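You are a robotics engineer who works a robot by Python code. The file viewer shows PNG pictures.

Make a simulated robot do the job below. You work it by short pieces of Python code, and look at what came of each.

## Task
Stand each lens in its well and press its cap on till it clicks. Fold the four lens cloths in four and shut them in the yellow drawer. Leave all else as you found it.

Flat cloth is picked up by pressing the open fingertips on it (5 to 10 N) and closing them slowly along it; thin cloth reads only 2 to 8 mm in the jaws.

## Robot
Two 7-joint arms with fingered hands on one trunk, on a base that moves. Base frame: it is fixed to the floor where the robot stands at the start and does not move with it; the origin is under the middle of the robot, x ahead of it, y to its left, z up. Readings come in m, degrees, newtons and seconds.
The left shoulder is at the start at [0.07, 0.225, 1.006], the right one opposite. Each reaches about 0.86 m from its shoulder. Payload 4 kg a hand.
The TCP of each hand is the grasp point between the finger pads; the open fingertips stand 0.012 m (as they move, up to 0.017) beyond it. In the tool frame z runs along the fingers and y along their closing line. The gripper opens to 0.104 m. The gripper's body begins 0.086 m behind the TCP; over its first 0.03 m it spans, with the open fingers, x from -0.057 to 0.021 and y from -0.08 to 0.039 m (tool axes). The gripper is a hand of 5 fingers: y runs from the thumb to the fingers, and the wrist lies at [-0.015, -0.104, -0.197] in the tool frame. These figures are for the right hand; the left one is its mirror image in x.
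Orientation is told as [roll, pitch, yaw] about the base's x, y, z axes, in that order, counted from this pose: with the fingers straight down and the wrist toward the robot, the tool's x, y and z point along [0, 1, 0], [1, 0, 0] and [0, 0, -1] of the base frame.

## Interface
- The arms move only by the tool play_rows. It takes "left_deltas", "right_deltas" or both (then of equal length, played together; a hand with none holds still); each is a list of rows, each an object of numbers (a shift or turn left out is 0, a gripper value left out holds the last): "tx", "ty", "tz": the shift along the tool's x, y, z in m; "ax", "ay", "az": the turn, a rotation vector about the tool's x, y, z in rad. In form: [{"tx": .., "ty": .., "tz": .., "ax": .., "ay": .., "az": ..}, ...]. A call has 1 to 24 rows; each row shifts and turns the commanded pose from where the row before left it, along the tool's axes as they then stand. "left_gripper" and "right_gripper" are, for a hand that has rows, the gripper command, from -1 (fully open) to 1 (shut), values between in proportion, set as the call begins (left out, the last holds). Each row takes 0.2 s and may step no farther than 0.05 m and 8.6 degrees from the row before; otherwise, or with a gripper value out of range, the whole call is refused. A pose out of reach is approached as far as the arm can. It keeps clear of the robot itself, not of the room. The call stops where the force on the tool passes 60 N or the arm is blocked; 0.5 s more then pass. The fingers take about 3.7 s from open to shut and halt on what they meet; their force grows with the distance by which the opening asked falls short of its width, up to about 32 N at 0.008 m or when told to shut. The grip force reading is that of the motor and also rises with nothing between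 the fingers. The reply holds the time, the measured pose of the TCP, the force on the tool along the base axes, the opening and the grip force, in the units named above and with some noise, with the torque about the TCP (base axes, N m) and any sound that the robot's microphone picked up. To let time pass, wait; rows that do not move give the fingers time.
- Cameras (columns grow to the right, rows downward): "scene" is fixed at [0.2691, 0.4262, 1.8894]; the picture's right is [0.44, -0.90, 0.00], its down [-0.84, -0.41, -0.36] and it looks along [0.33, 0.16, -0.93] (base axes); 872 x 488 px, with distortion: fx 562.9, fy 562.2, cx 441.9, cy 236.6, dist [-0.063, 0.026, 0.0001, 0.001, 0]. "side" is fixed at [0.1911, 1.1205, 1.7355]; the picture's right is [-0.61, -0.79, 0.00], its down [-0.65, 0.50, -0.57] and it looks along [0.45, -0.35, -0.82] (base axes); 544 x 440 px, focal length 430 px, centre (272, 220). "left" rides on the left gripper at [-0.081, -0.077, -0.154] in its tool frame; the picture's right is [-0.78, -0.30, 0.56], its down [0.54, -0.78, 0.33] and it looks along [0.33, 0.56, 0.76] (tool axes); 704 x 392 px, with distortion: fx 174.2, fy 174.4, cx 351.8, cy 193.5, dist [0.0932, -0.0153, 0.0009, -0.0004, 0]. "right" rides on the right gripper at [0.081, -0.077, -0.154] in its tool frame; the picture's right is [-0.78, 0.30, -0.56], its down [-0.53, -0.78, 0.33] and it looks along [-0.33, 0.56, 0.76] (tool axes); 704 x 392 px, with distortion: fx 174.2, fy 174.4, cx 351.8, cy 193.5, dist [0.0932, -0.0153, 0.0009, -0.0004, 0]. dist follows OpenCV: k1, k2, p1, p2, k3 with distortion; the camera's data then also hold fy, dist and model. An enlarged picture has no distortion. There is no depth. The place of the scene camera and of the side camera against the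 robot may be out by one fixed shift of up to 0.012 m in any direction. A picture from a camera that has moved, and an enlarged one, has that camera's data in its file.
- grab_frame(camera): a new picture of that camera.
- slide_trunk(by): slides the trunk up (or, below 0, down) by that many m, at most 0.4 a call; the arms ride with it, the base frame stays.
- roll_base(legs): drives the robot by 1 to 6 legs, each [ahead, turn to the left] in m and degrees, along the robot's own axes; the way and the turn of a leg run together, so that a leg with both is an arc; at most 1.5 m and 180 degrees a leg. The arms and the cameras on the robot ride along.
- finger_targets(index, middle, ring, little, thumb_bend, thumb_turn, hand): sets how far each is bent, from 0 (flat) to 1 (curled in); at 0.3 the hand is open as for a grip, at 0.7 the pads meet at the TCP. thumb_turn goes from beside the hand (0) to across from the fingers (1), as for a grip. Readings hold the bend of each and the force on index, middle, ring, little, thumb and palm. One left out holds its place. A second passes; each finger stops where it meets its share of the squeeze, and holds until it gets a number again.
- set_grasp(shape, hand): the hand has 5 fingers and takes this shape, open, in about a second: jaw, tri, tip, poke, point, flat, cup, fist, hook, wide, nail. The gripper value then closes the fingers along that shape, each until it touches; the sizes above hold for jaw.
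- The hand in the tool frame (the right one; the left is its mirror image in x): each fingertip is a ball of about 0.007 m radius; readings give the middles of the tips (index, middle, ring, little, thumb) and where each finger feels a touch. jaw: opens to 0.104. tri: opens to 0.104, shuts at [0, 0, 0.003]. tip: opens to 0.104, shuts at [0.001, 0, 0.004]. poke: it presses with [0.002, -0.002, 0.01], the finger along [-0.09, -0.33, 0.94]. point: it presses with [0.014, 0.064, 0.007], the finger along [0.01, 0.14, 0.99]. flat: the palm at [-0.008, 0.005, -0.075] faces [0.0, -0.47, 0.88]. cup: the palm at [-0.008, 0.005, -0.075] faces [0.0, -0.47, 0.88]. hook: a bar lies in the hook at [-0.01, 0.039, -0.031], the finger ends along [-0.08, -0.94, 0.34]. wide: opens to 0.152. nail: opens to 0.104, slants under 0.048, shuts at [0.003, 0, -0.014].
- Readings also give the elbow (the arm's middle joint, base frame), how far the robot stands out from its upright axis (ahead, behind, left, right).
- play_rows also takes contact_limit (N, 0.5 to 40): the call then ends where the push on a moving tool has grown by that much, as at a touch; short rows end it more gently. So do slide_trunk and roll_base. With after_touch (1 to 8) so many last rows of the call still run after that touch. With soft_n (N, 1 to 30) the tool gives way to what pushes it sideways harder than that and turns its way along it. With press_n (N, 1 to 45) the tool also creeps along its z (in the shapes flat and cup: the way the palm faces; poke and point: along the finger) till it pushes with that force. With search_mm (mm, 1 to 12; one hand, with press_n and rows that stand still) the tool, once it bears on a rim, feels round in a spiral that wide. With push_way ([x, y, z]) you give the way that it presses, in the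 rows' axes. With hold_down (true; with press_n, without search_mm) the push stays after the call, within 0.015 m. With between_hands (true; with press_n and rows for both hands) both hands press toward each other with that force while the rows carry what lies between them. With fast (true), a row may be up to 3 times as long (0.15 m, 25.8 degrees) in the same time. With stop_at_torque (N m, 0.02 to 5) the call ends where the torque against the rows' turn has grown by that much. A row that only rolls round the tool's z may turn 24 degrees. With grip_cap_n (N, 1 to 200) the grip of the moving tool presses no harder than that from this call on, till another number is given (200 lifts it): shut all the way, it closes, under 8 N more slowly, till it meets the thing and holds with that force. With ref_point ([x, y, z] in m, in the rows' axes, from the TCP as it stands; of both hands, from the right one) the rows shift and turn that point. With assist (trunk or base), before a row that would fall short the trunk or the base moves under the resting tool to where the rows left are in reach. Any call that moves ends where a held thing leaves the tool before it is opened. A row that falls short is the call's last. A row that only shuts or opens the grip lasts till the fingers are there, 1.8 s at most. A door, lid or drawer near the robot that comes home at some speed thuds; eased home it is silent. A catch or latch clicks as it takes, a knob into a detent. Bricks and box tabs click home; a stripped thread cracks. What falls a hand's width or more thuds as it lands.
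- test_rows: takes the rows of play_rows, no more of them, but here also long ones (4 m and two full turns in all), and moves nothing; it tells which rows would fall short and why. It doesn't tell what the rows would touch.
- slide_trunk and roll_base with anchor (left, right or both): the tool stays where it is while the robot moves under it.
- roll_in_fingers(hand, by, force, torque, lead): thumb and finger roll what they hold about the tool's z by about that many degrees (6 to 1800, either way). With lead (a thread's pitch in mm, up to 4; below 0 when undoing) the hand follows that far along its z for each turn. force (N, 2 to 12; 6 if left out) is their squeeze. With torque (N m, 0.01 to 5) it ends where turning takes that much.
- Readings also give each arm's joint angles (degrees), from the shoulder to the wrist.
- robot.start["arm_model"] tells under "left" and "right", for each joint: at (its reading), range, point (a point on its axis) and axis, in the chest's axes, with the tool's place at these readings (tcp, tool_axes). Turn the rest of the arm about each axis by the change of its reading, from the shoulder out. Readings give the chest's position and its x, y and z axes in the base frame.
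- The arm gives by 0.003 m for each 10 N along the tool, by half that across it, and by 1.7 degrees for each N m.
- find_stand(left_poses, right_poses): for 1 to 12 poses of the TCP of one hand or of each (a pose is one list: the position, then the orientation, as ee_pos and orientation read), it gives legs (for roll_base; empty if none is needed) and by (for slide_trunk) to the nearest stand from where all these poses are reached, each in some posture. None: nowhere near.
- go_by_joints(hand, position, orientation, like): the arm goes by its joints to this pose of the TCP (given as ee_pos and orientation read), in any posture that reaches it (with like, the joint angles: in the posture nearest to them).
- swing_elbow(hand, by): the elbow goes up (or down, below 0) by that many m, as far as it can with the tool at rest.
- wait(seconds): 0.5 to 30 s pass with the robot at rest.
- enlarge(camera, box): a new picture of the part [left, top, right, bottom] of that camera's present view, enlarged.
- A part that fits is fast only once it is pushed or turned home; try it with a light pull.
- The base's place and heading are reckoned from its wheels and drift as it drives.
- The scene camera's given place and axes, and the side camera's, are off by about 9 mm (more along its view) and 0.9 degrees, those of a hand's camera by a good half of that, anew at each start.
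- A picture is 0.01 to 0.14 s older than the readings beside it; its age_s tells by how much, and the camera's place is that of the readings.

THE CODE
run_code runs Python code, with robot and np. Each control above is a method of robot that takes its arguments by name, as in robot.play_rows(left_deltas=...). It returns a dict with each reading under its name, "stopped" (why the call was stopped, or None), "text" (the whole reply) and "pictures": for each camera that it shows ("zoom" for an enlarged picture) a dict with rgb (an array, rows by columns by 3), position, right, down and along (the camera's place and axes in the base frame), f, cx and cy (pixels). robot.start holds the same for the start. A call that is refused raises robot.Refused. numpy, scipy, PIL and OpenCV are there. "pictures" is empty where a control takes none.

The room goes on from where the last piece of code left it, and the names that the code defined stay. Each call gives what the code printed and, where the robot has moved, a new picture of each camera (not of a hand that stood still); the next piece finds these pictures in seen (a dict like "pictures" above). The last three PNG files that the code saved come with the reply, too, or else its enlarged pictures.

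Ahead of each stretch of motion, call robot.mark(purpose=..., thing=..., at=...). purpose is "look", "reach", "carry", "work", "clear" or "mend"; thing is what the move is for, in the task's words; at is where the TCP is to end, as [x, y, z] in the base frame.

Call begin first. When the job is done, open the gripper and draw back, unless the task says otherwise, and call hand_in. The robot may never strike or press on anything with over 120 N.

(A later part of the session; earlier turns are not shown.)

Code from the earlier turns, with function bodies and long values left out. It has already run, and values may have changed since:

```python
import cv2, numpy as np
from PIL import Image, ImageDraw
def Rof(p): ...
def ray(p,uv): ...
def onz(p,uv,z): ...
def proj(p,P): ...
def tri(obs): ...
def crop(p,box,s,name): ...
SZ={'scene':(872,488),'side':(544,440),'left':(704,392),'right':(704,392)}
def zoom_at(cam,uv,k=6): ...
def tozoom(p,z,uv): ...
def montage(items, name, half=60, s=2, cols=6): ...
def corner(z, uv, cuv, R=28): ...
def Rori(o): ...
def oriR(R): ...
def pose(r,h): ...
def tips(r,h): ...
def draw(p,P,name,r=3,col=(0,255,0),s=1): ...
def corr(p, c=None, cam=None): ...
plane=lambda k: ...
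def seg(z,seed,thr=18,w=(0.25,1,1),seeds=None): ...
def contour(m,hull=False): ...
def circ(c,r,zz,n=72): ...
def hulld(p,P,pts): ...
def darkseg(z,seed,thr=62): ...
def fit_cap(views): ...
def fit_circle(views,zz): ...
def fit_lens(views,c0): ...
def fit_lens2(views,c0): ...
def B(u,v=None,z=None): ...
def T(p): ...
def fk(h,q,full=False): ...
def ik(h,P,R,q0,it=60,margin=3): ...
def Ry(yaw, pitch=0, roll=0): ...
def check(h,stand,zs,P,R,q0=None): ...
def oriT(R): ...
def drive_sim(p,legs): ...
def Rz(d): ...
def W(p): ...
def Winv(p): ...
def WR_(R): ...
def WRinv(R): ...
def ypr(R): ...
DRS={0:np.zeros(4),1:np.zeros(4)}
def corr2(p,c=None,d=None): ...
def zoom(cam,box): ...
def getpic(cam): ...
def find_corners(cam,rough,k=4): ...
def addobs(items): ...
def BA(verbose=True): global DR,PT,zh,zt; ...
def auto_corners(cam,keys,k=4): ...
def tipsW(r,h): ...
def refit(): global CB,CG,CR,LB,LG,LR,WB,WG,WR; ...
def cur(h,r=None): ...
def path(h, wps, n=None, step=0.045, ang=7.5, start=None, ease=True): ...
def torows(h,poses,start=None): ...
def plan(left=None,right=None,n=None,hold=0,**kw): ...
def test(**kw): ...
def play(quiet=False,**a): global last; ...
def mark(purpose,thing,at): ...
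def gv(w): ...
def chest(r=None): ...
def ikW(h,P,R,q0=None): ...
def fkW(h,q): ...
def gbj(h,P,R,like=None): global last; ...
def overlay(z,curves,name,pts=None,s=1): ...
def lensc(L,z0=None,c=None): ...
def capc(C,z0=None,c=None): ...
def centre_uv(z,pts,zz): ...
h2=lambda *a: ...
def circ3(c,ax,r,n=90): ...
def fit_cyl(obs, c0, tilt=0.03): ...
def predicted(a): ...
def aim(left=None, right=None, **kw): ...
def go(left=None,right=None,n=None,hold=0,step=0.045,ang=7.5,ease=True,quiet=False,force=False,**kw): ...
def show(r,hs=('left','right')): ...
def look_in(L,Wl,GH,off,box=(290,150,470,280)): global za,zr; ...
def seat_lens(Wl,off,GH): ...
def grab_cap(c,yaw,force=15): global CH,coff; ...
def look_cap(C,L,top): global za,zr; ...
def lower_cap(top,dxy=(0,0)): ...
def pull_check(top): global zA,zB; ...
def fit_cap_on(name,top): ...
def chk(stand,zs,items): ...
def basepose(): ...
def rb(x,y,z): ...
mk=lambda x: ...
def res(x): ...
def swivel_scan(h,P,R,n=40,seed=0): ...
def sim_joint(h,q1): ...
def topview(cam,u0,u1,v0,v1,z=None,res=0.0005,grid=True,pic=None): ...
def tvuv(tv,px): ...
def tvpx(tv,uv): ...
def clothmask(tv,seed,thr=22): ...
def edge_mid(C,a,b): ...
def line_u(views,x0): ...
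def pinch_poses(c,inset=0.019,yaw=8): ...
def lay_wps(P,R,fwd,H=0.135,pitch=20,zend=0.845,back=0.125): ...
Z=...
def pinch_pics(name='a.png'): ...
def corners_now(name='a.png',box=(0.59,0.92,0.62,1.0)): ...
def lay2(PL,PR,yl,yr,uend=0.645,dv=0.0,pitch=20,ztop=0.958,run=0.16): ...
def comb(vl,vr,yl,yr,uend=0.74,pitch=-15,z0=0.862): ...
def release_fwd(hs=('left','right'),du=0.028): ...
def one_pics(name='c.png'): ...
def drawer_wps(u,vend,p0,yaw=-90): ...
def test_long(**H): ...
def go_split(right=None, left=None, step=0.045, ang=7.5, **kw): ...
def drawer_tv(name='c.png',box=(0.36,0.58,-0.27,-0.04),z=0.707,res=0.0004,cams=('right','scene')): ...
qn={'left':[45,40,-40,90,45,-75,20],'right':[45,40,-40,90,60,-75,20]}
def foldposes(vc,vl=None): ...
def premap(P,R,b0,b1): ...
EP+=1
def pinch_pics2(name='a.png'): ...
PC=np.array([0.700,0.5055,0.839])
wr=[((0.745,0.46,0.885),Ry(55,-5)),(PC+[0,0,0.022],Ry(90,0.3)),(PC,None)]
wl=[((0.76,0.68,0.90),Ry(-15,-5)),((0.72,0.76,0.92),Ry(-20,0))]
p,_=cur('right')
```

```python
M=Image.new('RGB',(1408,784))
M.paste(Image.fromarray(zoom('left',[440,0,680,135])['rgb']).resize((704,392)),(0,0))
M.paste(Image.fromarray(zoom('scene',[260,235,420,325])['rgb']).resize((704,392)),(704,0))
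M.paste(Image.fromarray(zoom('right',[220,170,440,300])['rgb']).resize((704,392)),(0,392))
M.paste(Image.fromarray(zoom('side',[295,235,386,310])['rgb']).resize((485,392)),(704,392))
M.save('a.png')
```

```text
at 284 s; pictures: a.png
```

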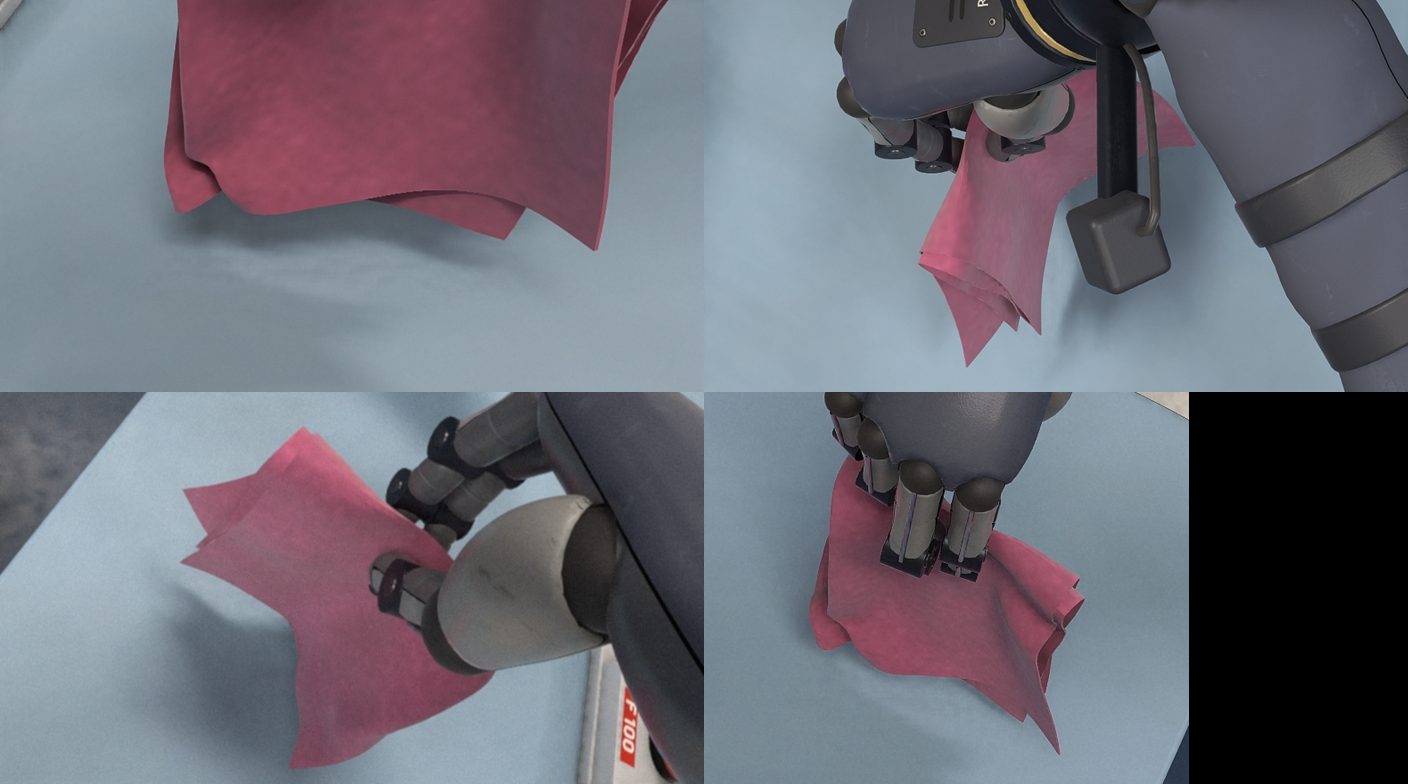

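```python
def leftcomb(u,vend=0.01,yaw=90,pit=15):
    return [((u,0.225,0.835),Ry(yaw,pit*0.4)),((u,0.17,0.808),Ry(yaw,pit*0.7)),((u,0.125,0.803),Ry(yaw,pit)),((u,0.085,0.772),Ry(yaw,pit)),((u,0.052,0.735),Ry(yaw,pit)),((u,vend,0.723),Ry(yaw,pit))]
U=0.505
pre=[((0.58,0.42,0.965),Ry(90)),((U+0.005,0.31,0.92),Ry(90))]
for pit in (15,8,0):
    w=pre+leftcomb(U,pit=pit)
    test(right=w,step=0.04)
    print([ikW('right',p,R)[0].round() for p,R in w[-1:]])
drawer_tv('a.png',box=(0.28,0.62,-0.28,0.2),z=0.78,res=0.0007,cams=('scene','side'))
```

```text
{'right_deltas': 18} every row is in reach
right fingertips at the last pose, as now bent (base frame): [[0.442, 0.203, 0.721], [0.459, 0.207, 0.722], [0.484, 0.187, 0.786], [0.497, 0.189, 0.79], [0.454, 0.191, 0.72]]
[array([  40.,   45.,  -34.,   23.,  102., -101., -133.])]
{'right_deltas': 18} every row is in reach
right fingertips at the last pose, as now bent (base frame): [[0.442, 0.203, 0.72], [0.459, 0.207, 0.721], [0.481, 0.194, 0.788], [0.494, 0.197, 0.792], [0.454, 0.191, 0.721]]
[array([  33.,   51.,  -35.,   41.,  104.,  -93., -123.])]
{'right_deltas': 18} every row is in reach
right fingertips at the last pose, as now bent (base frame): [[0.443, 0.202, 0.719], [0.459, 0.207, 0.72], [0.478, 0.203, 0.789], [0.49, 0.206, 0.794], [0.454, 0.191, 0.722]]
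[array([  28.,   55.,  -35.,   54.,  101.,  -85., -115.])]
at 284 s; pictures: scene, side, a.png
```

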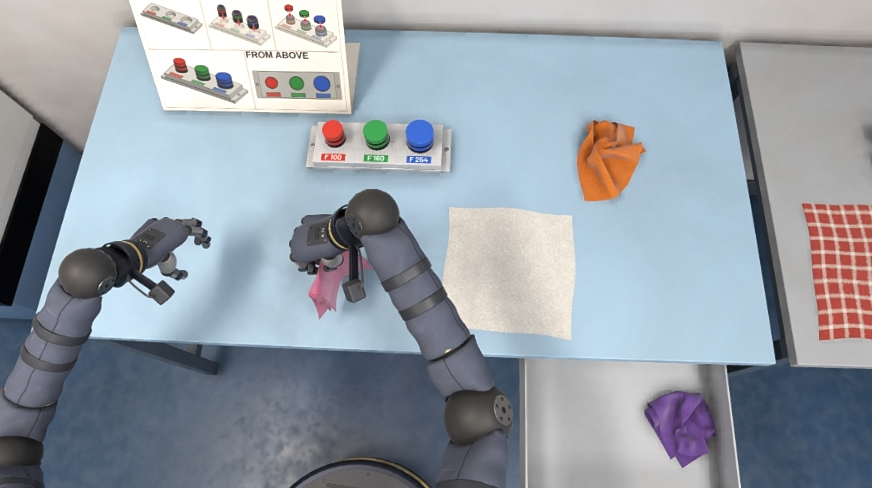

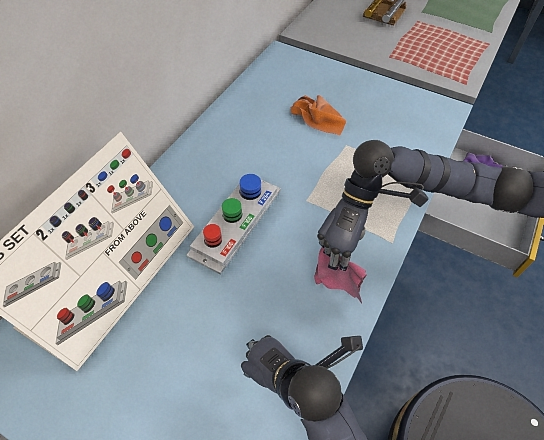

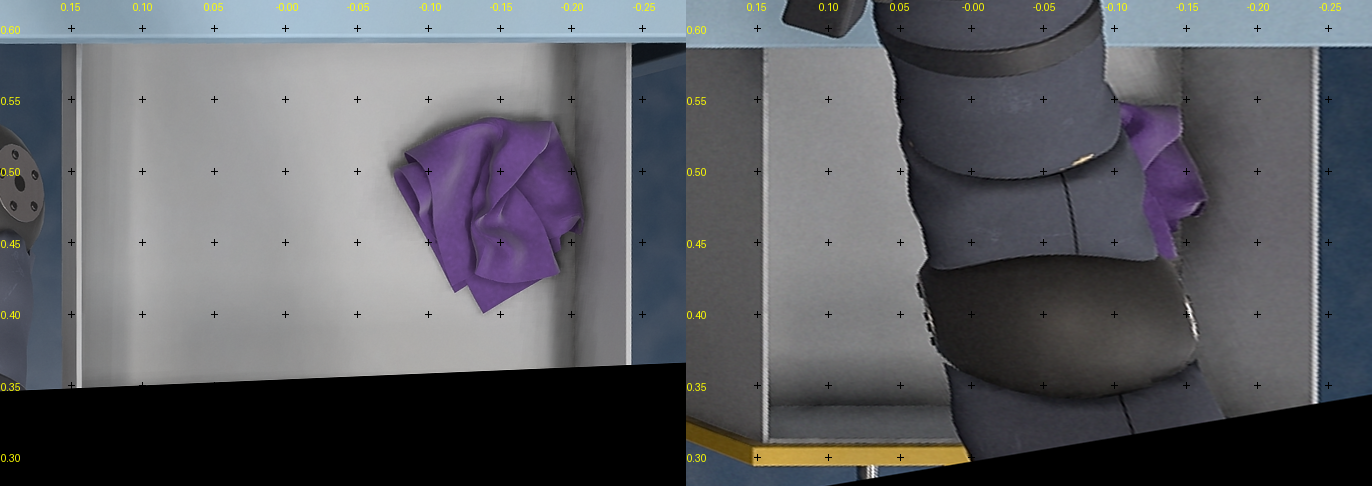

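```python
w=pre+leftcomb(U,pit=10)
mark('carry','pink lens cloth',w[-1][0])
go(right=w[:5],step=0.035)
def see3(name='a.png',rbox=[200,130,460,290]):
    p=cur('right')[0]; M=Image.new('RGB',(1408,784))
    M.paste(Image.fromarray(zoom('right',rbox)['rgb']).resize((704,392)),(0,0))
    for i,(c,k) in enumerate((('scene',5),('side',5),('left',4))):
        uv=proj(corr2(getpic(c)),B(p-[0,0,0.02]))
        W_,H_=SZ[c]
        if 0<uv[0]<W_ and 0<uv[1]<H_:
            im=Image.fromarray(zoom_at(c,uv,k)['rgb']); im.thumbnail((704,392)); M.paste(im,(704*((i+1)%2),392*((i+1)//2)))
    M.save(name)
see3()
```

```text
t 288.0 stopped None
  right pos [0.5049 0.1251 0.8032] ypr [90.   9.8 -0. ] F [0.2, -1.5, 1.4] w 0.0059 g 15.4 [0.0, 0.0, 0.0, 0.0, 0.1, 0.0] elb [0.21 0.01 1.01] q [ 16.  55. -19.  82. 104. -88. -94.]
at 289 s; pictures: scene, right, side, a.png
```

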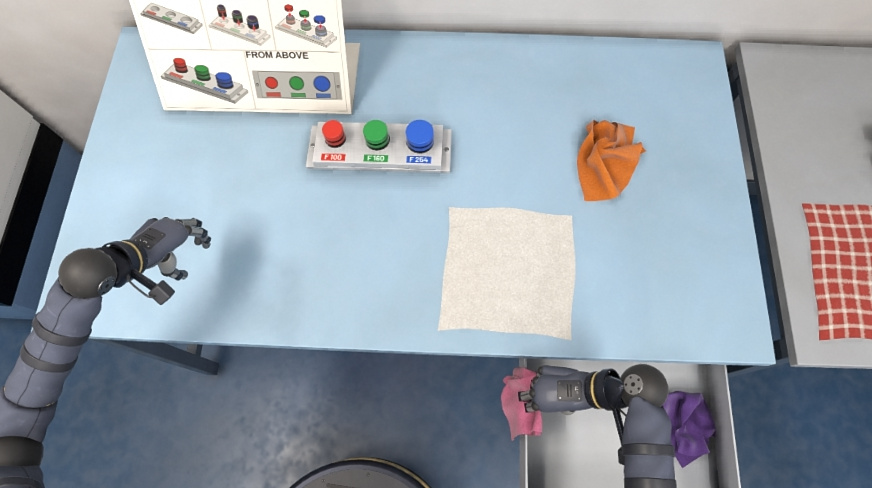

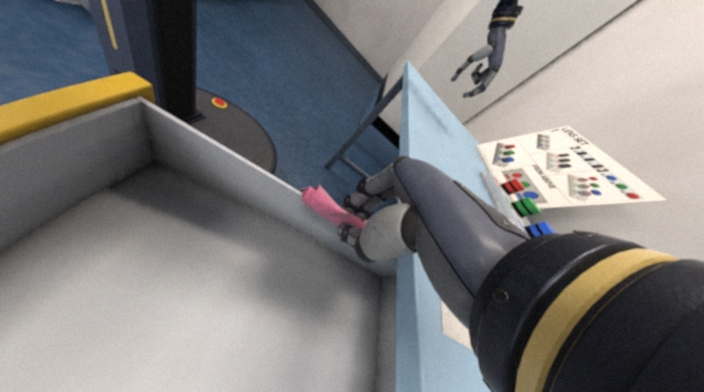

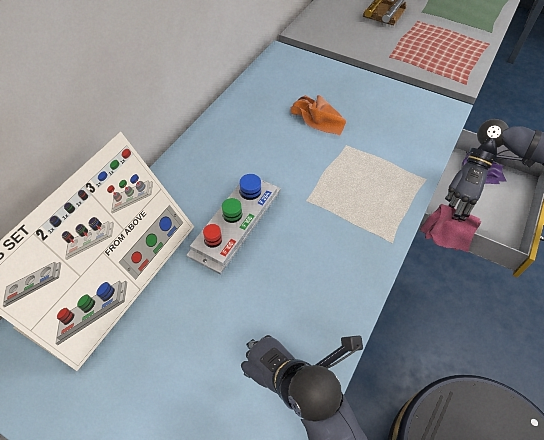

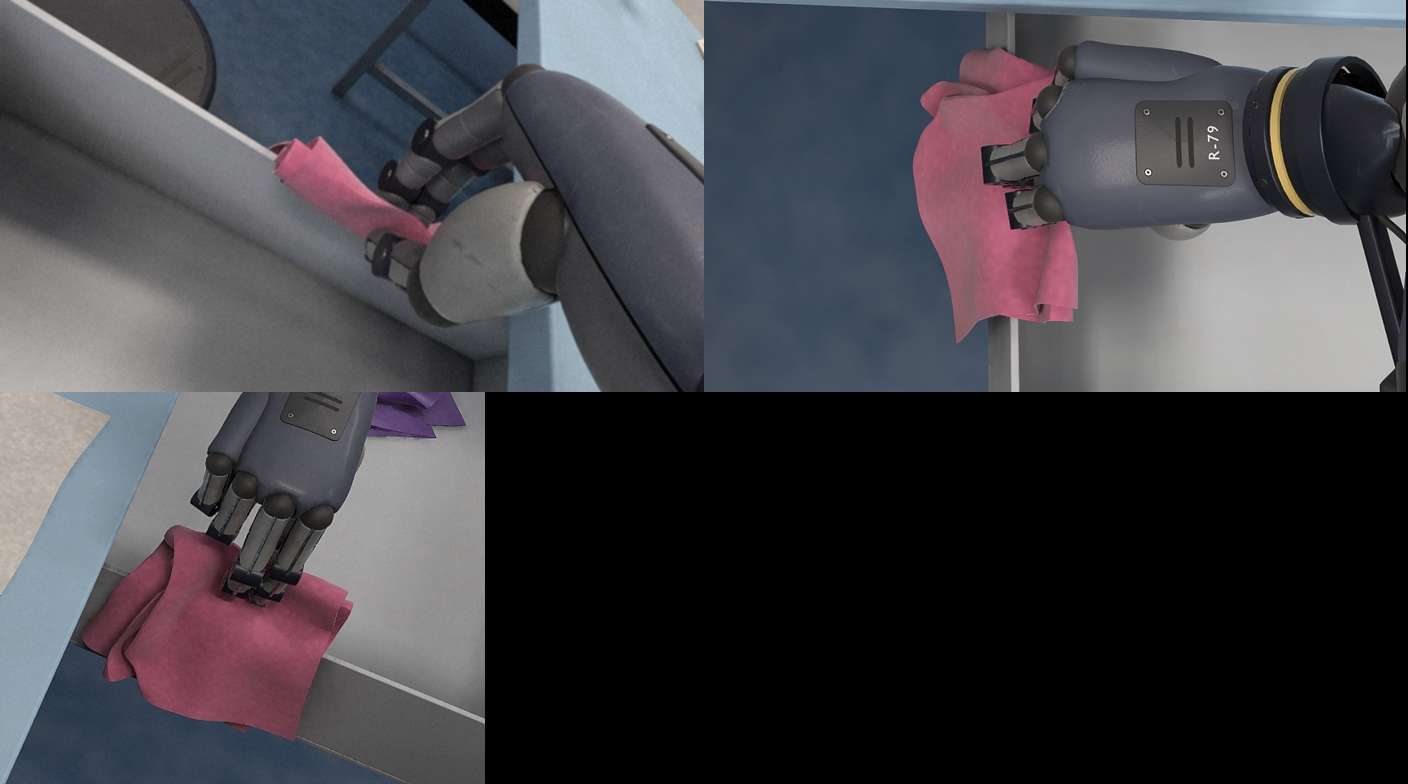

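```python
go(right=w[5:],step=0.018)
see3()
```

```text
t 291.5 stopped None
  right pos [0.5049 0.0096 0.723 ] ypr [90.  10.2  0.1] F [0.7, 1.1, 0.6] w 0.0059 g 15.7 [0.0, 0.0, 0.0, 0.0, 0.1, 0.1] elb [0.28 0.04 1.01] q [  33.   47.  -25.   36.   95.  -98. -125.]
at 292 s; pictures: scene, right, side, a.png
```

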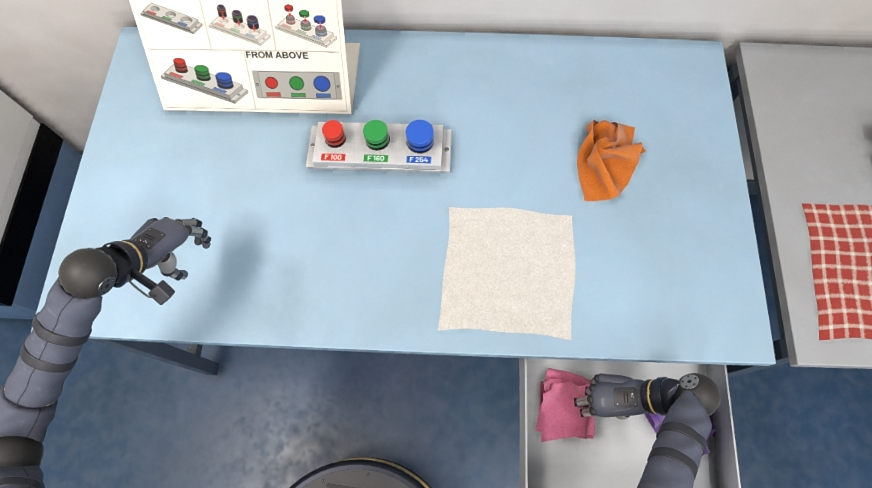

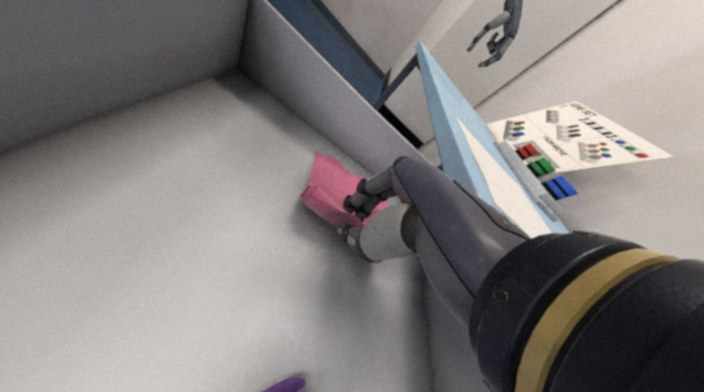

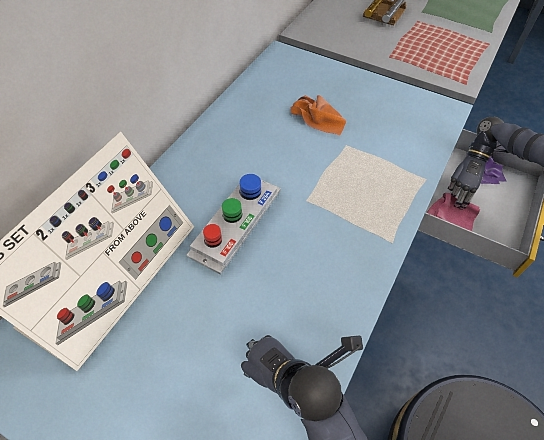

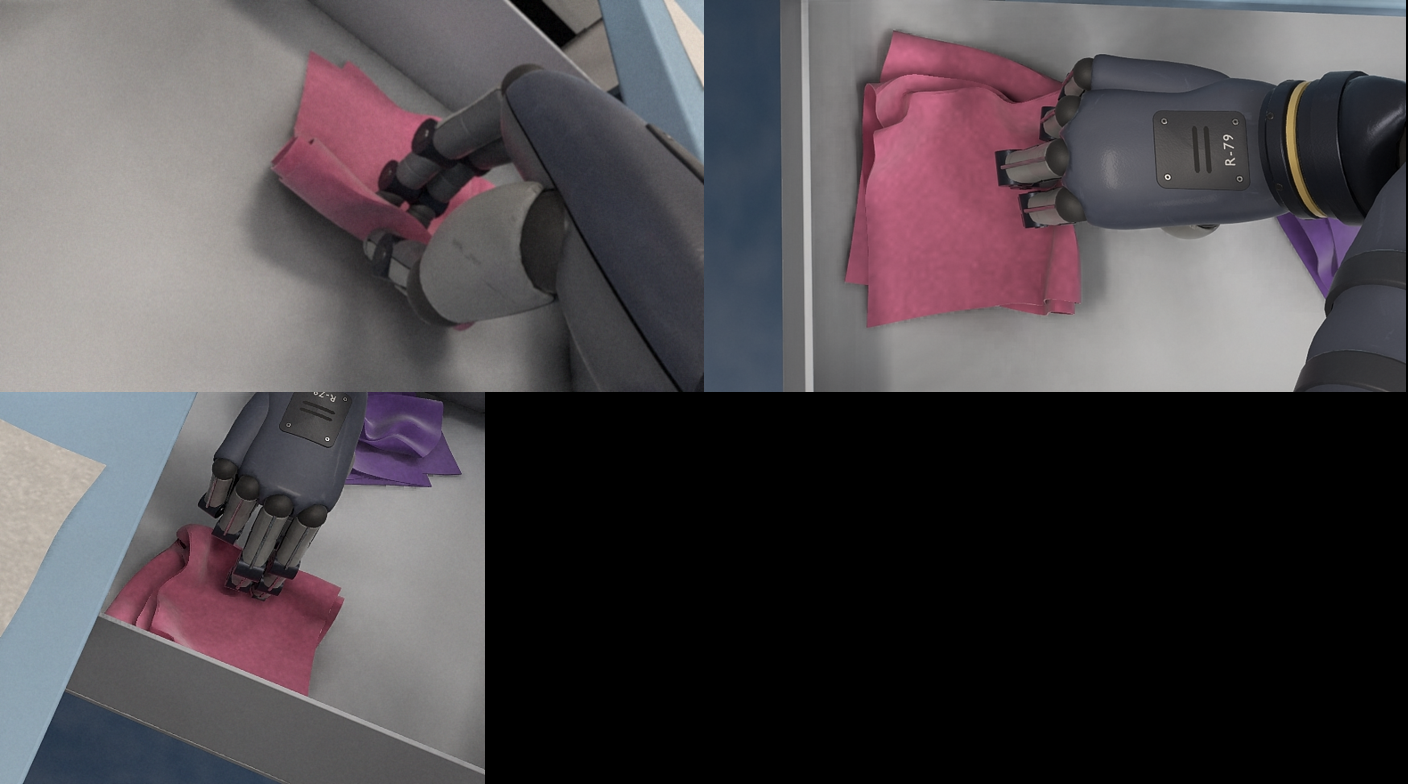

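```python
p,R=cur('right')
rel=[(p+[0,-0.028,0.001],Ry(90,6)),(p+[0,-0.04,0.025],Ry(90,2)),(p+[0,-0.04,0.07],Ry(80,0))]
test(right=rel,step=0.014)
mark('clear','pink lens cloth',rel[-1][0])
play(right_deltas=Z,right_gripper=gv(0.024),quiet=True)
go(right=rel,step=0.014)
see3(); 
for nm,h,P,R in (('L','left',(0.753,0.279,0.835),Ry(-14)),('L','left',(0.753,0.279,0.835),Ry(-20)),('R','right',(0.746,0.081,0.835),Ry(8)),('Lup','left',(0.75,0.30,0.95),Ry(-14))):
    print(nm,[np.round(x,3) for x in ikW(h,P,R,qn[h])])
```

```text
{'right_deltas': 9} every row is in reach
right fingertips at the last pose, as now bent (base frame): [[0.457, 0.167, 0.788], [0.474, 0.169, 0.79], [0.491, 0.161, 0.859], [0.504, 0.162, 0.864], [0.466, 0.154, 0.791]]
t 295.1 stopped None
  right pos [ 0.5048 -0.0302  0.793 ] ypr [80.1 -0.  -0.2] F [0.2, -1.3, -0.3] w 0.0242 g 0.1 [0.0, 0.0, 0.0, 0.0, 0.1, 0.0] elb [ 0.22 -0.    1.04] q [  24.   60.  -20.   59.   99.  -91. -105.]
L [array([ 68.739, -20.   , -78.129,  24.678,  34.838, -54.319,  51.231]), np.float64(0.06), np.float64(4.324), array([0.471, 0.577, 1.087])]
L [array([ 68.436, -20.   , -77.14 ,  26.413,  37.278, -51.973,  44.02 ]), np.float64(0.036), np.float64(2.588), array([0.471, 0.578, 1.086])]
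R [array([ 46.635,  43.45 , -39.675,  65.668,  59.391, -54.85 ,  -5.843]), np.float64(0.0), np.float64(0.0), array([0.334, 0.051, 1.034])]
Lup [array([ 78.354, -13.4  , -77.218,  48.034,  41.797, -70.554,  54.55 ]), np.float64(0.0), np.float64(0.0), array([0.501, 0.611, 1.134])]
at 295 s; pictures: scene, right, side, a.png
```

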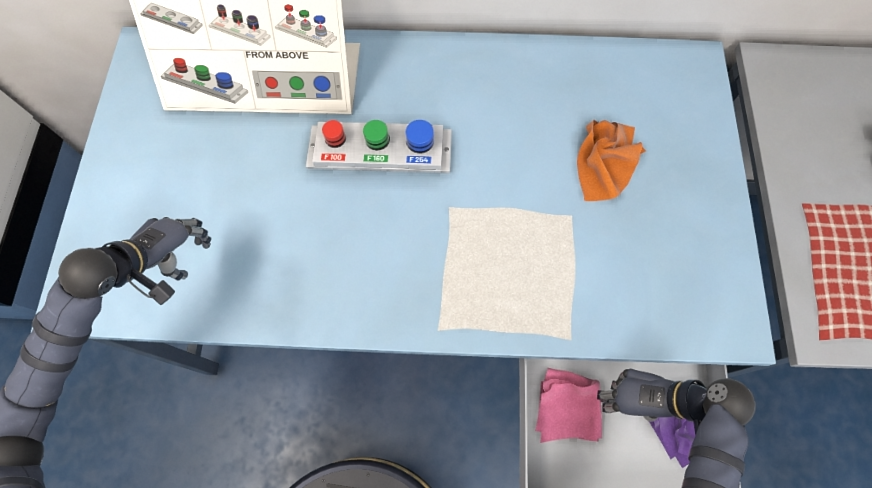

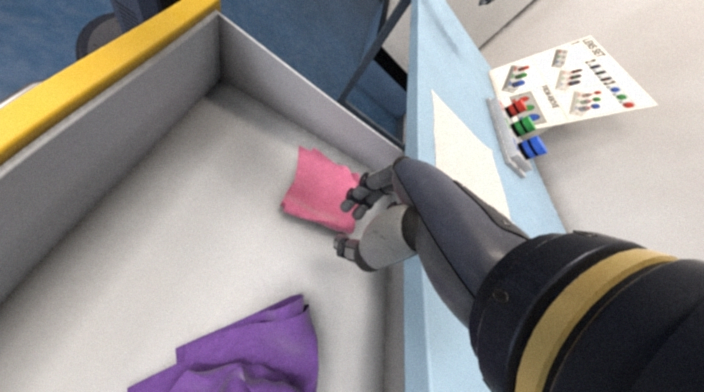

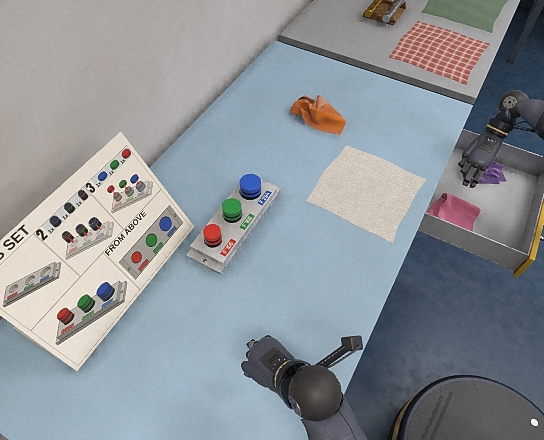

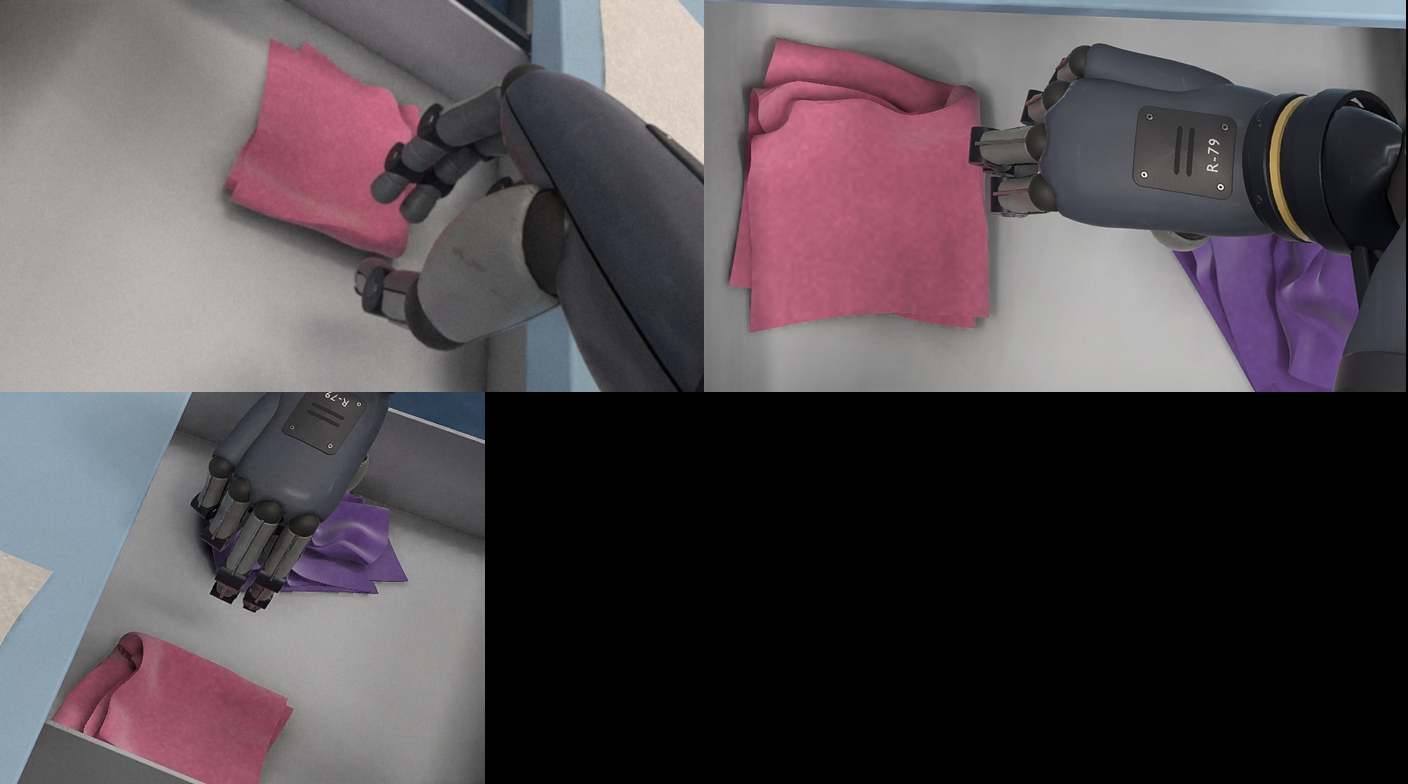

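```python
zs=chest()[0][2]; print(zs)
def items_w(vl=0.40):
    return [('pinL','left',(0.753,0.279,0.833),Ry(-14)),('pinR','right',(0.746,0.081,0.833),Ry(10)),
    ('upL','left',(0.72,0.33,0.95),Ry(-14)),('hangL','left',(0.54,vl+0.1,0.94),Ry(-12)),('hangR','right',(0.54,vl-0.1,0.94),Ry(12)),
    ('lowL','left',(0.56,vl+0.1,0.862),Ry(-12,-10)),('lowR','right',(0.56,vl-0.1,0.862),Ry(12,-10)),
    ('endL','left',(0.78,vl+0.1,0.86),Ry(-12,-15)),('endR','right',(0.78,vl-0.1,0.86),Ry(12,-15)),
    ('2nd','right',(0.70,vl,0.833),Ry(90)),('lf0','right',(0.38,0.22,0.83),Ry(90,4)),('lf1','right',(0.38,0.0,0.723),Ry(90,10)),
    ('rw0','right',(0.505,-0.32,0.83),Ry(-90,4)),('rw1','right',(0.505,-0.11,0.723),Ry(-90,10)),('or','right',(0.92,0.02,0.835),Ry(-10))]
for legs in ([[0,-15]],[[0.05,-17]],[[0.10,-20]]):
    chk(drive_sim(basepose(),legs).round(3),zs,items_w())
```

```text
1.1935784045242948
[  0.109   0.509 -20.201] 1.1935784045242948
   pinL left [ 59.   4. -64.  59.  21. -71.  59.] 0.0 0.0 [0.52 0.6  1.03]
   pinR right [ 62.  17. -48.  40.  61. -53. -21.] 0.0 0.0 [0.34 0.1  1.05]
   upL left [ 70.  18. -70.  86.  36. -87.  66.] 0.0 0.0 [0.57 0.67 1.09]
   hangL left [ 73.  47. -87. 141.  39. -99.  97.] 0.0 0.0 [0.55 0.83 1.13]
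   hangR right [ 62.  37. -69. 121.  46. -77.  46.] 0.0 0.0 [0.26 0.02 1.07]
   lowL left [ 53.  46. -74. 128.  36. -93.  83.] 0.0 0.0 [0.52 0.84 1.05]
   lowR right [ 58.  30. -72. 106.  47. -77.  39.] 0.0 0.0 [0.28 0.05 1.04]
   endL left [ 59.  34. -59.  77.  48. -79.  44.] 0.0 0.0 [0.54 0.77 1.06]
   endR right [ 79. -20. -61.   5.  62. -57. -14.] 0.034 5.1 [0.42 0.29 1.14]
   2nd right [ 70. -15. -60.  15.  89. -77. -90.] 0.0 0.0 [0.41 0.27 1.1 ]
   lf0 right [ 32.  57. -51. 113.  97. -73. -71.] 0.0 0.0 [ 0.11 -0.02  1.04]
   lf1 right [  35.   50.  -46.   55.  107.  -92. -122.] 0.0 0.0 [ 0.14 -0.    1.02]
   rw0 right [ 68.  32. -38.   9.  13. -51.  60.] 0.0 0.0 [0.3  0.03 1.1 ]
   rw1 right [ 28.  30. -31.  69.  -8. -81.  90.] 0.0 0.0 [0.19 0.07 0.95]
   or right [ 70.   8. -83.  22.  73. -34.   8.] 0.158 2.4 [0.38 0.14 1.08]
[  0.157   0.498 -22.201] 1.1935784045242948
   pinL left [ 53.  10. -63.  76.  17. -80.  64.] 0.0 0.0 [0.57 0.62 1.01]
   pinR right [ 56.  23. -50.  59.  57. -56. -10.] 0.0 0.0 [0.34 0.06 1.03]
   upL left [ 72.  24. -76.  99.  39. -91.  77.] 0.0 0.0 [0.62 0.68 1.1 ]
   hangL left [  78.   47.  -96.  141.   39. -105.  110.] 0.056 9.8 [0.61 0.8  1.14]
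   hangR right [ 62.  38. -73. 130.  44. -80.  52.] 0.0 0.0 [ 0.29 -0.    1.07]
   lowL left [ 50.  49. -76. 138.  33. -97.  90.] 0.0 0.0 [0.56 0.83 1.05]
   lowR right [ 57.  31. -75. 115.  44. -79.  44.] 0.0 0.0 [0.31 0.03 1.04]
   endL left [ 56.  43. -61.  93.  49. -81.  53.] 0.0 0.0 [0.59 0.8  1.06]
   endR right [ 71.  -3. -71.  44.  58. -68.  10.] 0.0 0.0 [0.44 0.18 1.09]
   2nd right [ 64.  -3. -69.  47.  91. -74. -72.] 0.0 0.0 [0.43 0.18 1.05]
   lf0 right [ 26.  60. -50. 121.  95. -70. -69.] 0.0 0.0 [ 0.11 -0.03  1.04]
   lf1 right [  27.   55.  -44.   65.  108.  -89. -120.] 0.0 0.0 [ 0.14 -0.02  1.02]
   rw0 right [ 51.  43. -36.  43.  17. -65.  65.] 0.0 0.0 [ 0.24 -0.02  1.05]
   rw1 right [ 21.  33. -29.  80.  -9. -84.  90.] 0.0 0.0 [0.18 0.06 0.94]
   or right [ 70.   7. -80.  22.  71. -36.   6.] 0.112 2.0 [0.42 0.13 1.09]
[  0.205   0.483 -25.201] 1.1935784045242948
   pinL left [ 48.  17. -62.  92.  15. -88.  69.] 0.0 0.0 [0.62 0.62 0.98]
   pinR right [ 52.  27. -52.  72.  54. -58.  -3.] 0.0 0.0 [0.34 0.02 1.02]
   upL left [ 76.  31. -83. 113.  42. -95.  89.] 0.0 0.0 [0.69 0.67 1.13]
   hangL left [  78.   48. -102.  141.   37. -112.  122.] 0.117 20.8 [0.67 0.77 1.14]
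   hangR right [ 64.  36. -78. 136.  41. -83.  58.] 0.0 0.0 [ 0.33 -0.02  1.08]
   lowL left [  41.   52.  -75.  141.   26. -104.   96.] 0.04 6.7 [0.6  0.82 1.03]
   lowR right [ 57.  30. -79. 122.  42. -81.  50.] 0.0 0.0 [0.33 0.01 1.04]
   endL left [ 50.  53. -60. 108.  48. -83.  61.] 0.0 0.0 [0.62 0.82 1.07]
   endR right [ 69.   1. -75.  60.  57. -71.  20.] 0.0 0.0 [0.46 0.13 1.08]
   2nd right [ 61.  -0. -73.  62.  89. -71. -63.] 0.0 0.0 [0.44 0.14 1.04]
   lf0 right [ 23.  62. -51. 128.  92. -69. -68.] 0.0 0.0 [ 0.12 -0.04  1.04]
   lf1 right [  22.   58.  -42.   74.  108.  -87. -118.] 0.0 0.0 [ 0.13 -0.03  1.03]
   rw0 right [ 44.  48. -36.  58.  19. -70.  69.] 0.0 0.0 [ 0.23 -0.04  1.04]
   rw1 right [ 15.  33. -28.  88. -11. -86.  90.] 0.0 0.0 [0.18 0.05 0.93]
   or right [ 71.   4. -78.  22.  69. -38.   5.] 0.07 1.5 [0.45 0.11 1.09]
at 295 s; pictures: none, as the robot has not moved
```

```python
b0=basepose(); legs=[[0.028,-12]]; b1=drive_sim(b0,legs); print(b1)
chk(b1.round(3),zs,items_w(0.36)[:12])
PL,RL,PR,RR,a=pinch_poses('w',0.028,12); print(PL,PR,a)
hl=premap(PL+[-0.012,0.012,0.90],RL,b0,b1); hr=premap(PR+[-0.012,-0.008,0.90],RR,b0,b1); print(hl[0],ypr(hl[1]),hr[0],ypr(hr[1]))
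wr=[((0.515,-0.02,0.88),Ry(66)),((0.62,0.08,0.91),Ry(42)),hr]; wl=[hl]
test(left=wl,right=wr)
```

```text
[  0.1361   0.5041 -17.201 ]
[  0.136   0.504 -17.201] 1.1935784045242948
   pinL left [ 59.   2. -67.  64.  21. -73.  61.] 0.0 0.0 [0.54 0.61 1.03]
   pinR right [ 55.  28. -47.  58.  58. -56. -11.] 0.0 0.0 [0.34 0.06 1.03]
   upL left [ 72.  16. -74.  89.  37. -88.  70.] 0.0 0.0 [0.59 0.67 1.1 ]
   hangL left [ 84.  33. -98. 137.  44. -99. 109.] 0.0 0.0 [0.59 0.77 1.16]
   hangR right [ 55.  48. -62. 129.  47. -77.  43.] 0.0 0.0 [ 0.25 -0.01  1.07]
   lowL left [ 60.  36. -83. 125.  37. -95.  90.] 0.0 0.0 [0.55 0.79 1.06]
   lowR right [ 53.  41. -67. 114.  47. -76.  37.] 0.0 0.0 [0.28 0.01 1.04]
   endL left [ 62.  27. -64.  77.  46. -81.  49.] 0.0 0.0 [0.57 0.75 1.06]
   endR right [ 70.   5. -64.  43.  58. -68.   4.] 0.0 0.0 [0.43 0.17 1.09]
   2nd right [ 63.   5. -64.  48.  91. -77. -75.] 0.0 0.0 [0.42 0.17 1.05]
   lf0 right [ 21.  64. -44. 120.  97. -68. -70.] 0.0 0.0 [ 0.12 -0.03  1.05]
   lf1 right [  22.   57.  -37.   64.  109.  -90. -121.] 0.0 0.0 [ 0.14 -0.02  1.02]
[0.7532 0.2792 0.    ] [0.7464 0.0812 0.    ] -1.9685702392033875
[0.7448 0.4271 0.9   ] [-1.9686 -0.      0.    ] [0.7835 0.2125 0.9   ] [22.0314 -0.      0.    ]
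{'left_deltas': 12, 'right_deltas': 12} every row is in reach
left fingertips at the last pose, as now bent (base frame): [[0.548, 0.677, 0.896], [0.542, 0.693, 0.896], [0.499, 0.695, 0.956], [0.495, 0.705, 0.962], [0.484, 0.662, 0.897]]
right fingertips at the last pose, as now bent (base frame): [[0.64, 0.51, 0.895], [0.652, 0.497, 0.895], [0.644, 0.467, 0.954], [0.651, 0.458, 0.961], [0.617, 0.476, 0.896]]
at 295 s; pictures: scene, side
```

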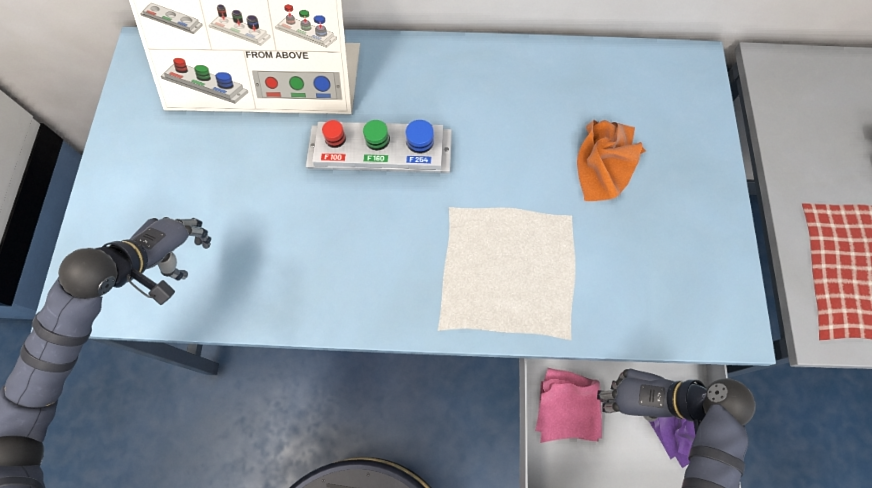

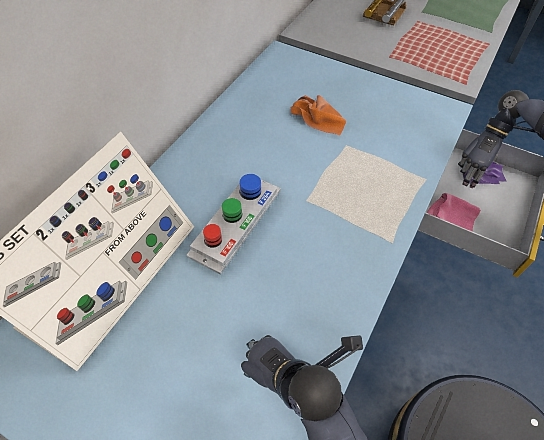

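```python
mark('reach','white lens cloth',PR+[-0.012,-0.008,0.90])
go(left=wl,right=wr,left_gripper=gv(0.056),right_gripper=gv(0.056),quiet=True)
last=robot.roll_base(legs=legs); 
EP+=1; DRS[EP]=DRS[EP-1].copy(); DR=DRS[EP]
show(last); print(basepose())
items=[]
for cam in ('left','right'):
    items+=auto_corners(cam,['wFL','wFR','wNL','wNR'])
montage(items,'b.png')
corners_now('a.png',(0.59,0.92,0.01,0.36))
```

```text
t 299.7 stopped None
  left pos [0.7406 0.293  0.8994] ypr [-13.9   0.2   0.1] F [-0.1, -1.4, -0.7] w 0.0549 g 0.0 [0.0, 0.0, 0.0, 0.0, 0.0, 0.1] elb [0.52 0.6  1.  ] q [ 52.  -2. -49.  74.   9. -87.  50.]
  right pos [0.7344 0.0748 0.8999] ypr [10.1 -0.1  0.2] F [1.5, 0.6, -0.6] w 0.0542 g 0.2 [0.0, 0.0, 0.0, 0.0, 0.0, 0.1] elb [0.33 0.05 1.03] q [ 54.  30. -36.  68.  54. -68. -10.]
[  0.1367   0.5065 -16.601 ]
at 300 s; pictures: scene, right, left, side, b.png, a.png
```

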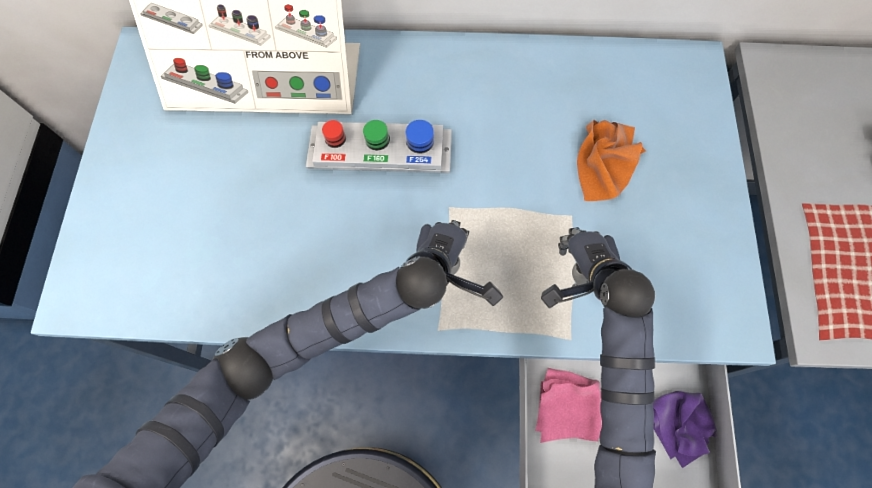

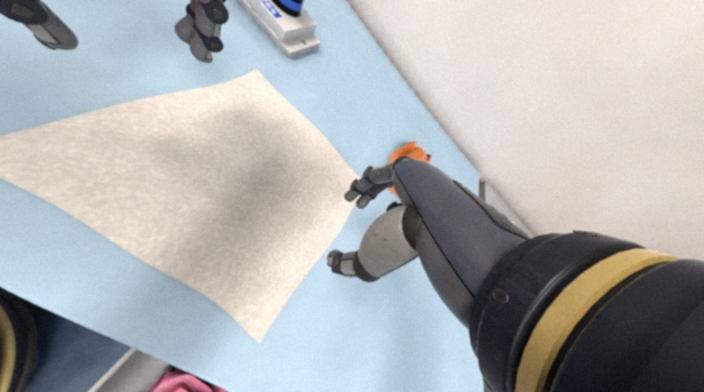

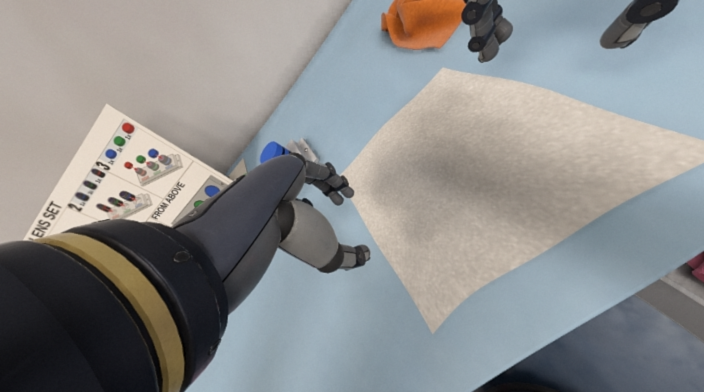

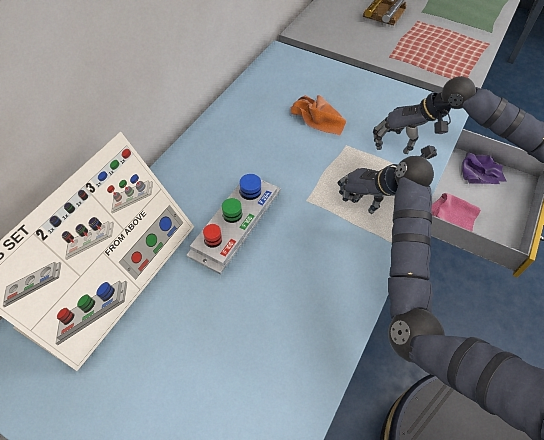

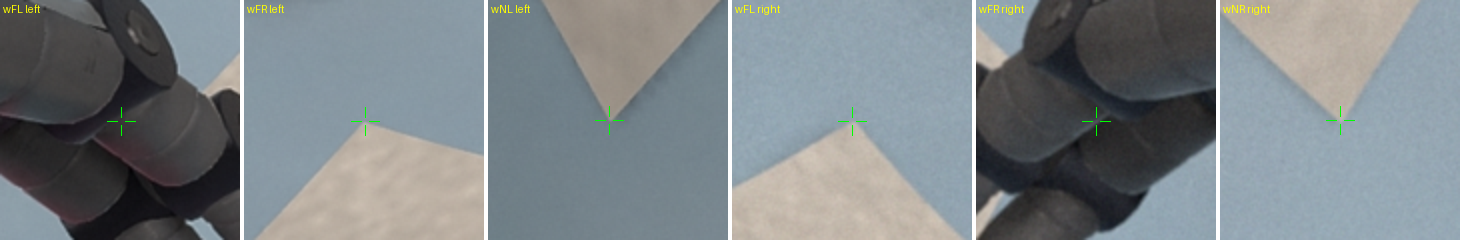

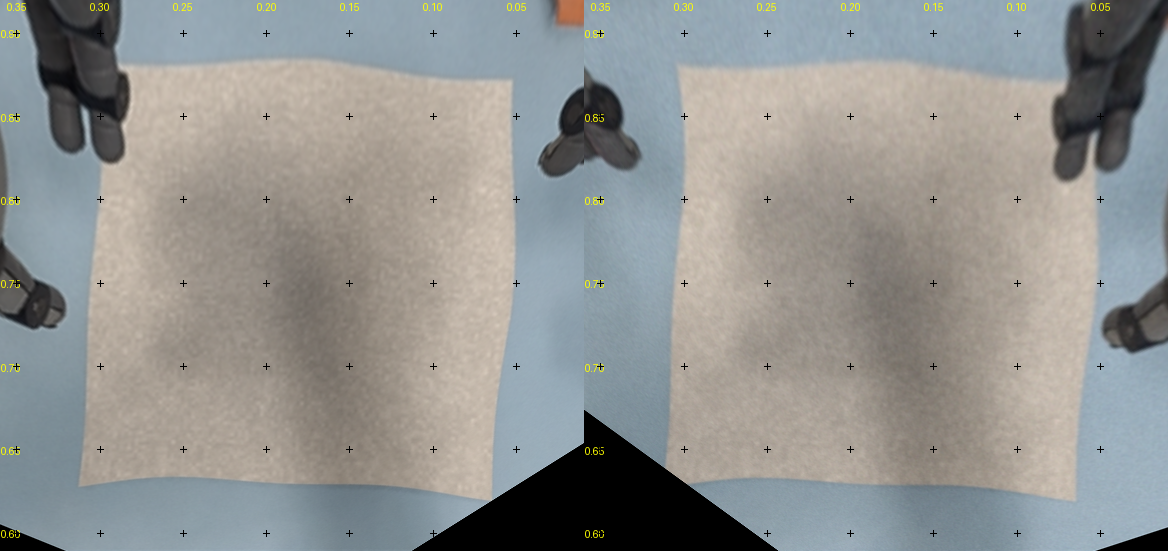

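```python
addobs([it for it in items if it[2] in ('wFR left','wNL left','wFL right','wNR right')])
import io,contextlib
with contextlib.redirect_stdout(io.StringIO()): BA()
print(DR,basepose())
PLp=np.array([0.755,0.279,0.836]); PRp=np.array([0.7465,0.0812,0.836]); yl,yr=-14,10
mark('reach','white lens cloth',PRp)
go(left=[(PLp+[0,0,0.02],Ry(yl,0)),(PLp,None)],right=[(PRp+[0,0,0.02],Ry(yr,0.3)),(PRp,None)],step=0.02)
mark('work','white lens cloth',PRp)
play(left_deltas=Z*6,right_deltas=Z*6,press_n=8.5)
play(left_deltas=Z*2,right_deltas=Z*2,left_gripper=gv(0.028),right_gripper=gv(0.028),grip_cap_n=6,press_n=8)
pinch_pics2('a.png')
```

```text
[ 0.0123  0.005  -0.      0.3098] [  0.1371   0.5073 -16.5902]
t 301.7 stopped None
  left pos [0.7546 0.2782 0.8364] ypr [-14.    0.2   0. ] F [0.0, -0.1, -2.7] w 0.0549 g 0.2 [0.1, 0.0, 0.0, 0.0, 0.1, 0.0] elb [0.53 0.6  1.02] q [ 56.  -1. -62.  62.  16. -74.  58.]
  right pos [0.7467 0.0817 0.8351] ypr [10.1  0.3  0.2] F [0.4, -1.2, -0.1] w 0.0542 g 0.1 [0.0, 0.0, 0.0, 0.0, 0.1, 0.0] elb [0.34 0.08 1.02] q [ 51.  26. -37.  60.  53. -59. -14.]
t 303.4 stopped None
  left pos [0.7545 0.2785 0.832 ] ypr [-14.1   0.5  -0.1] F [1.8, 2.5, 7.5] w 0.0558 g 0.0 [0.1, 0.0, 0.1, 0.0, 0.1, 0.1] elb [0.53 0.6  1.02] q [ 56.  -1. -62.  61.  15. -73.  58.]
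  right pos [0.7468 0.0819 0.8327] ypr [10.1  0.3  0. ] F [1.4, -1.2, 8.9] w 0.0564 g 0.0 [0.0, 0.1, 0.0, 0.0, 0.0, 0.0] elb [0.34 0.08 1.02] q [ 51.  26. -37.  58.  53. -59. -15.]
t 305.1 stopped None
  left pos [0.7539 0.2777 0.8313] ypr [-14.2   0.6  -0.3] F [0.3, -1.6, 6.7] w 0.0242 g 2.4 [0.0, 0.0, 0.1, 0.0, 0.1, 0.1] elb [0.53 0.6  1.01] q [ 56.  -1. -62.  61.  15. -73.  58.]
  right pos [0.747  0.0824 0.8318] ypr [10.1  0.6  0.1] F [1.7, 0.4, 8.0] w 0.0229 g 0.6 [0.0, 0.0, 0.0, 0.0, 0.0, 0.1] elb [0.34 0.08 1.01] q [ 51.  26. -37.  58.  53. -58. -15.]
at 305 s; pictures: scene, right, left, side, a.png
```

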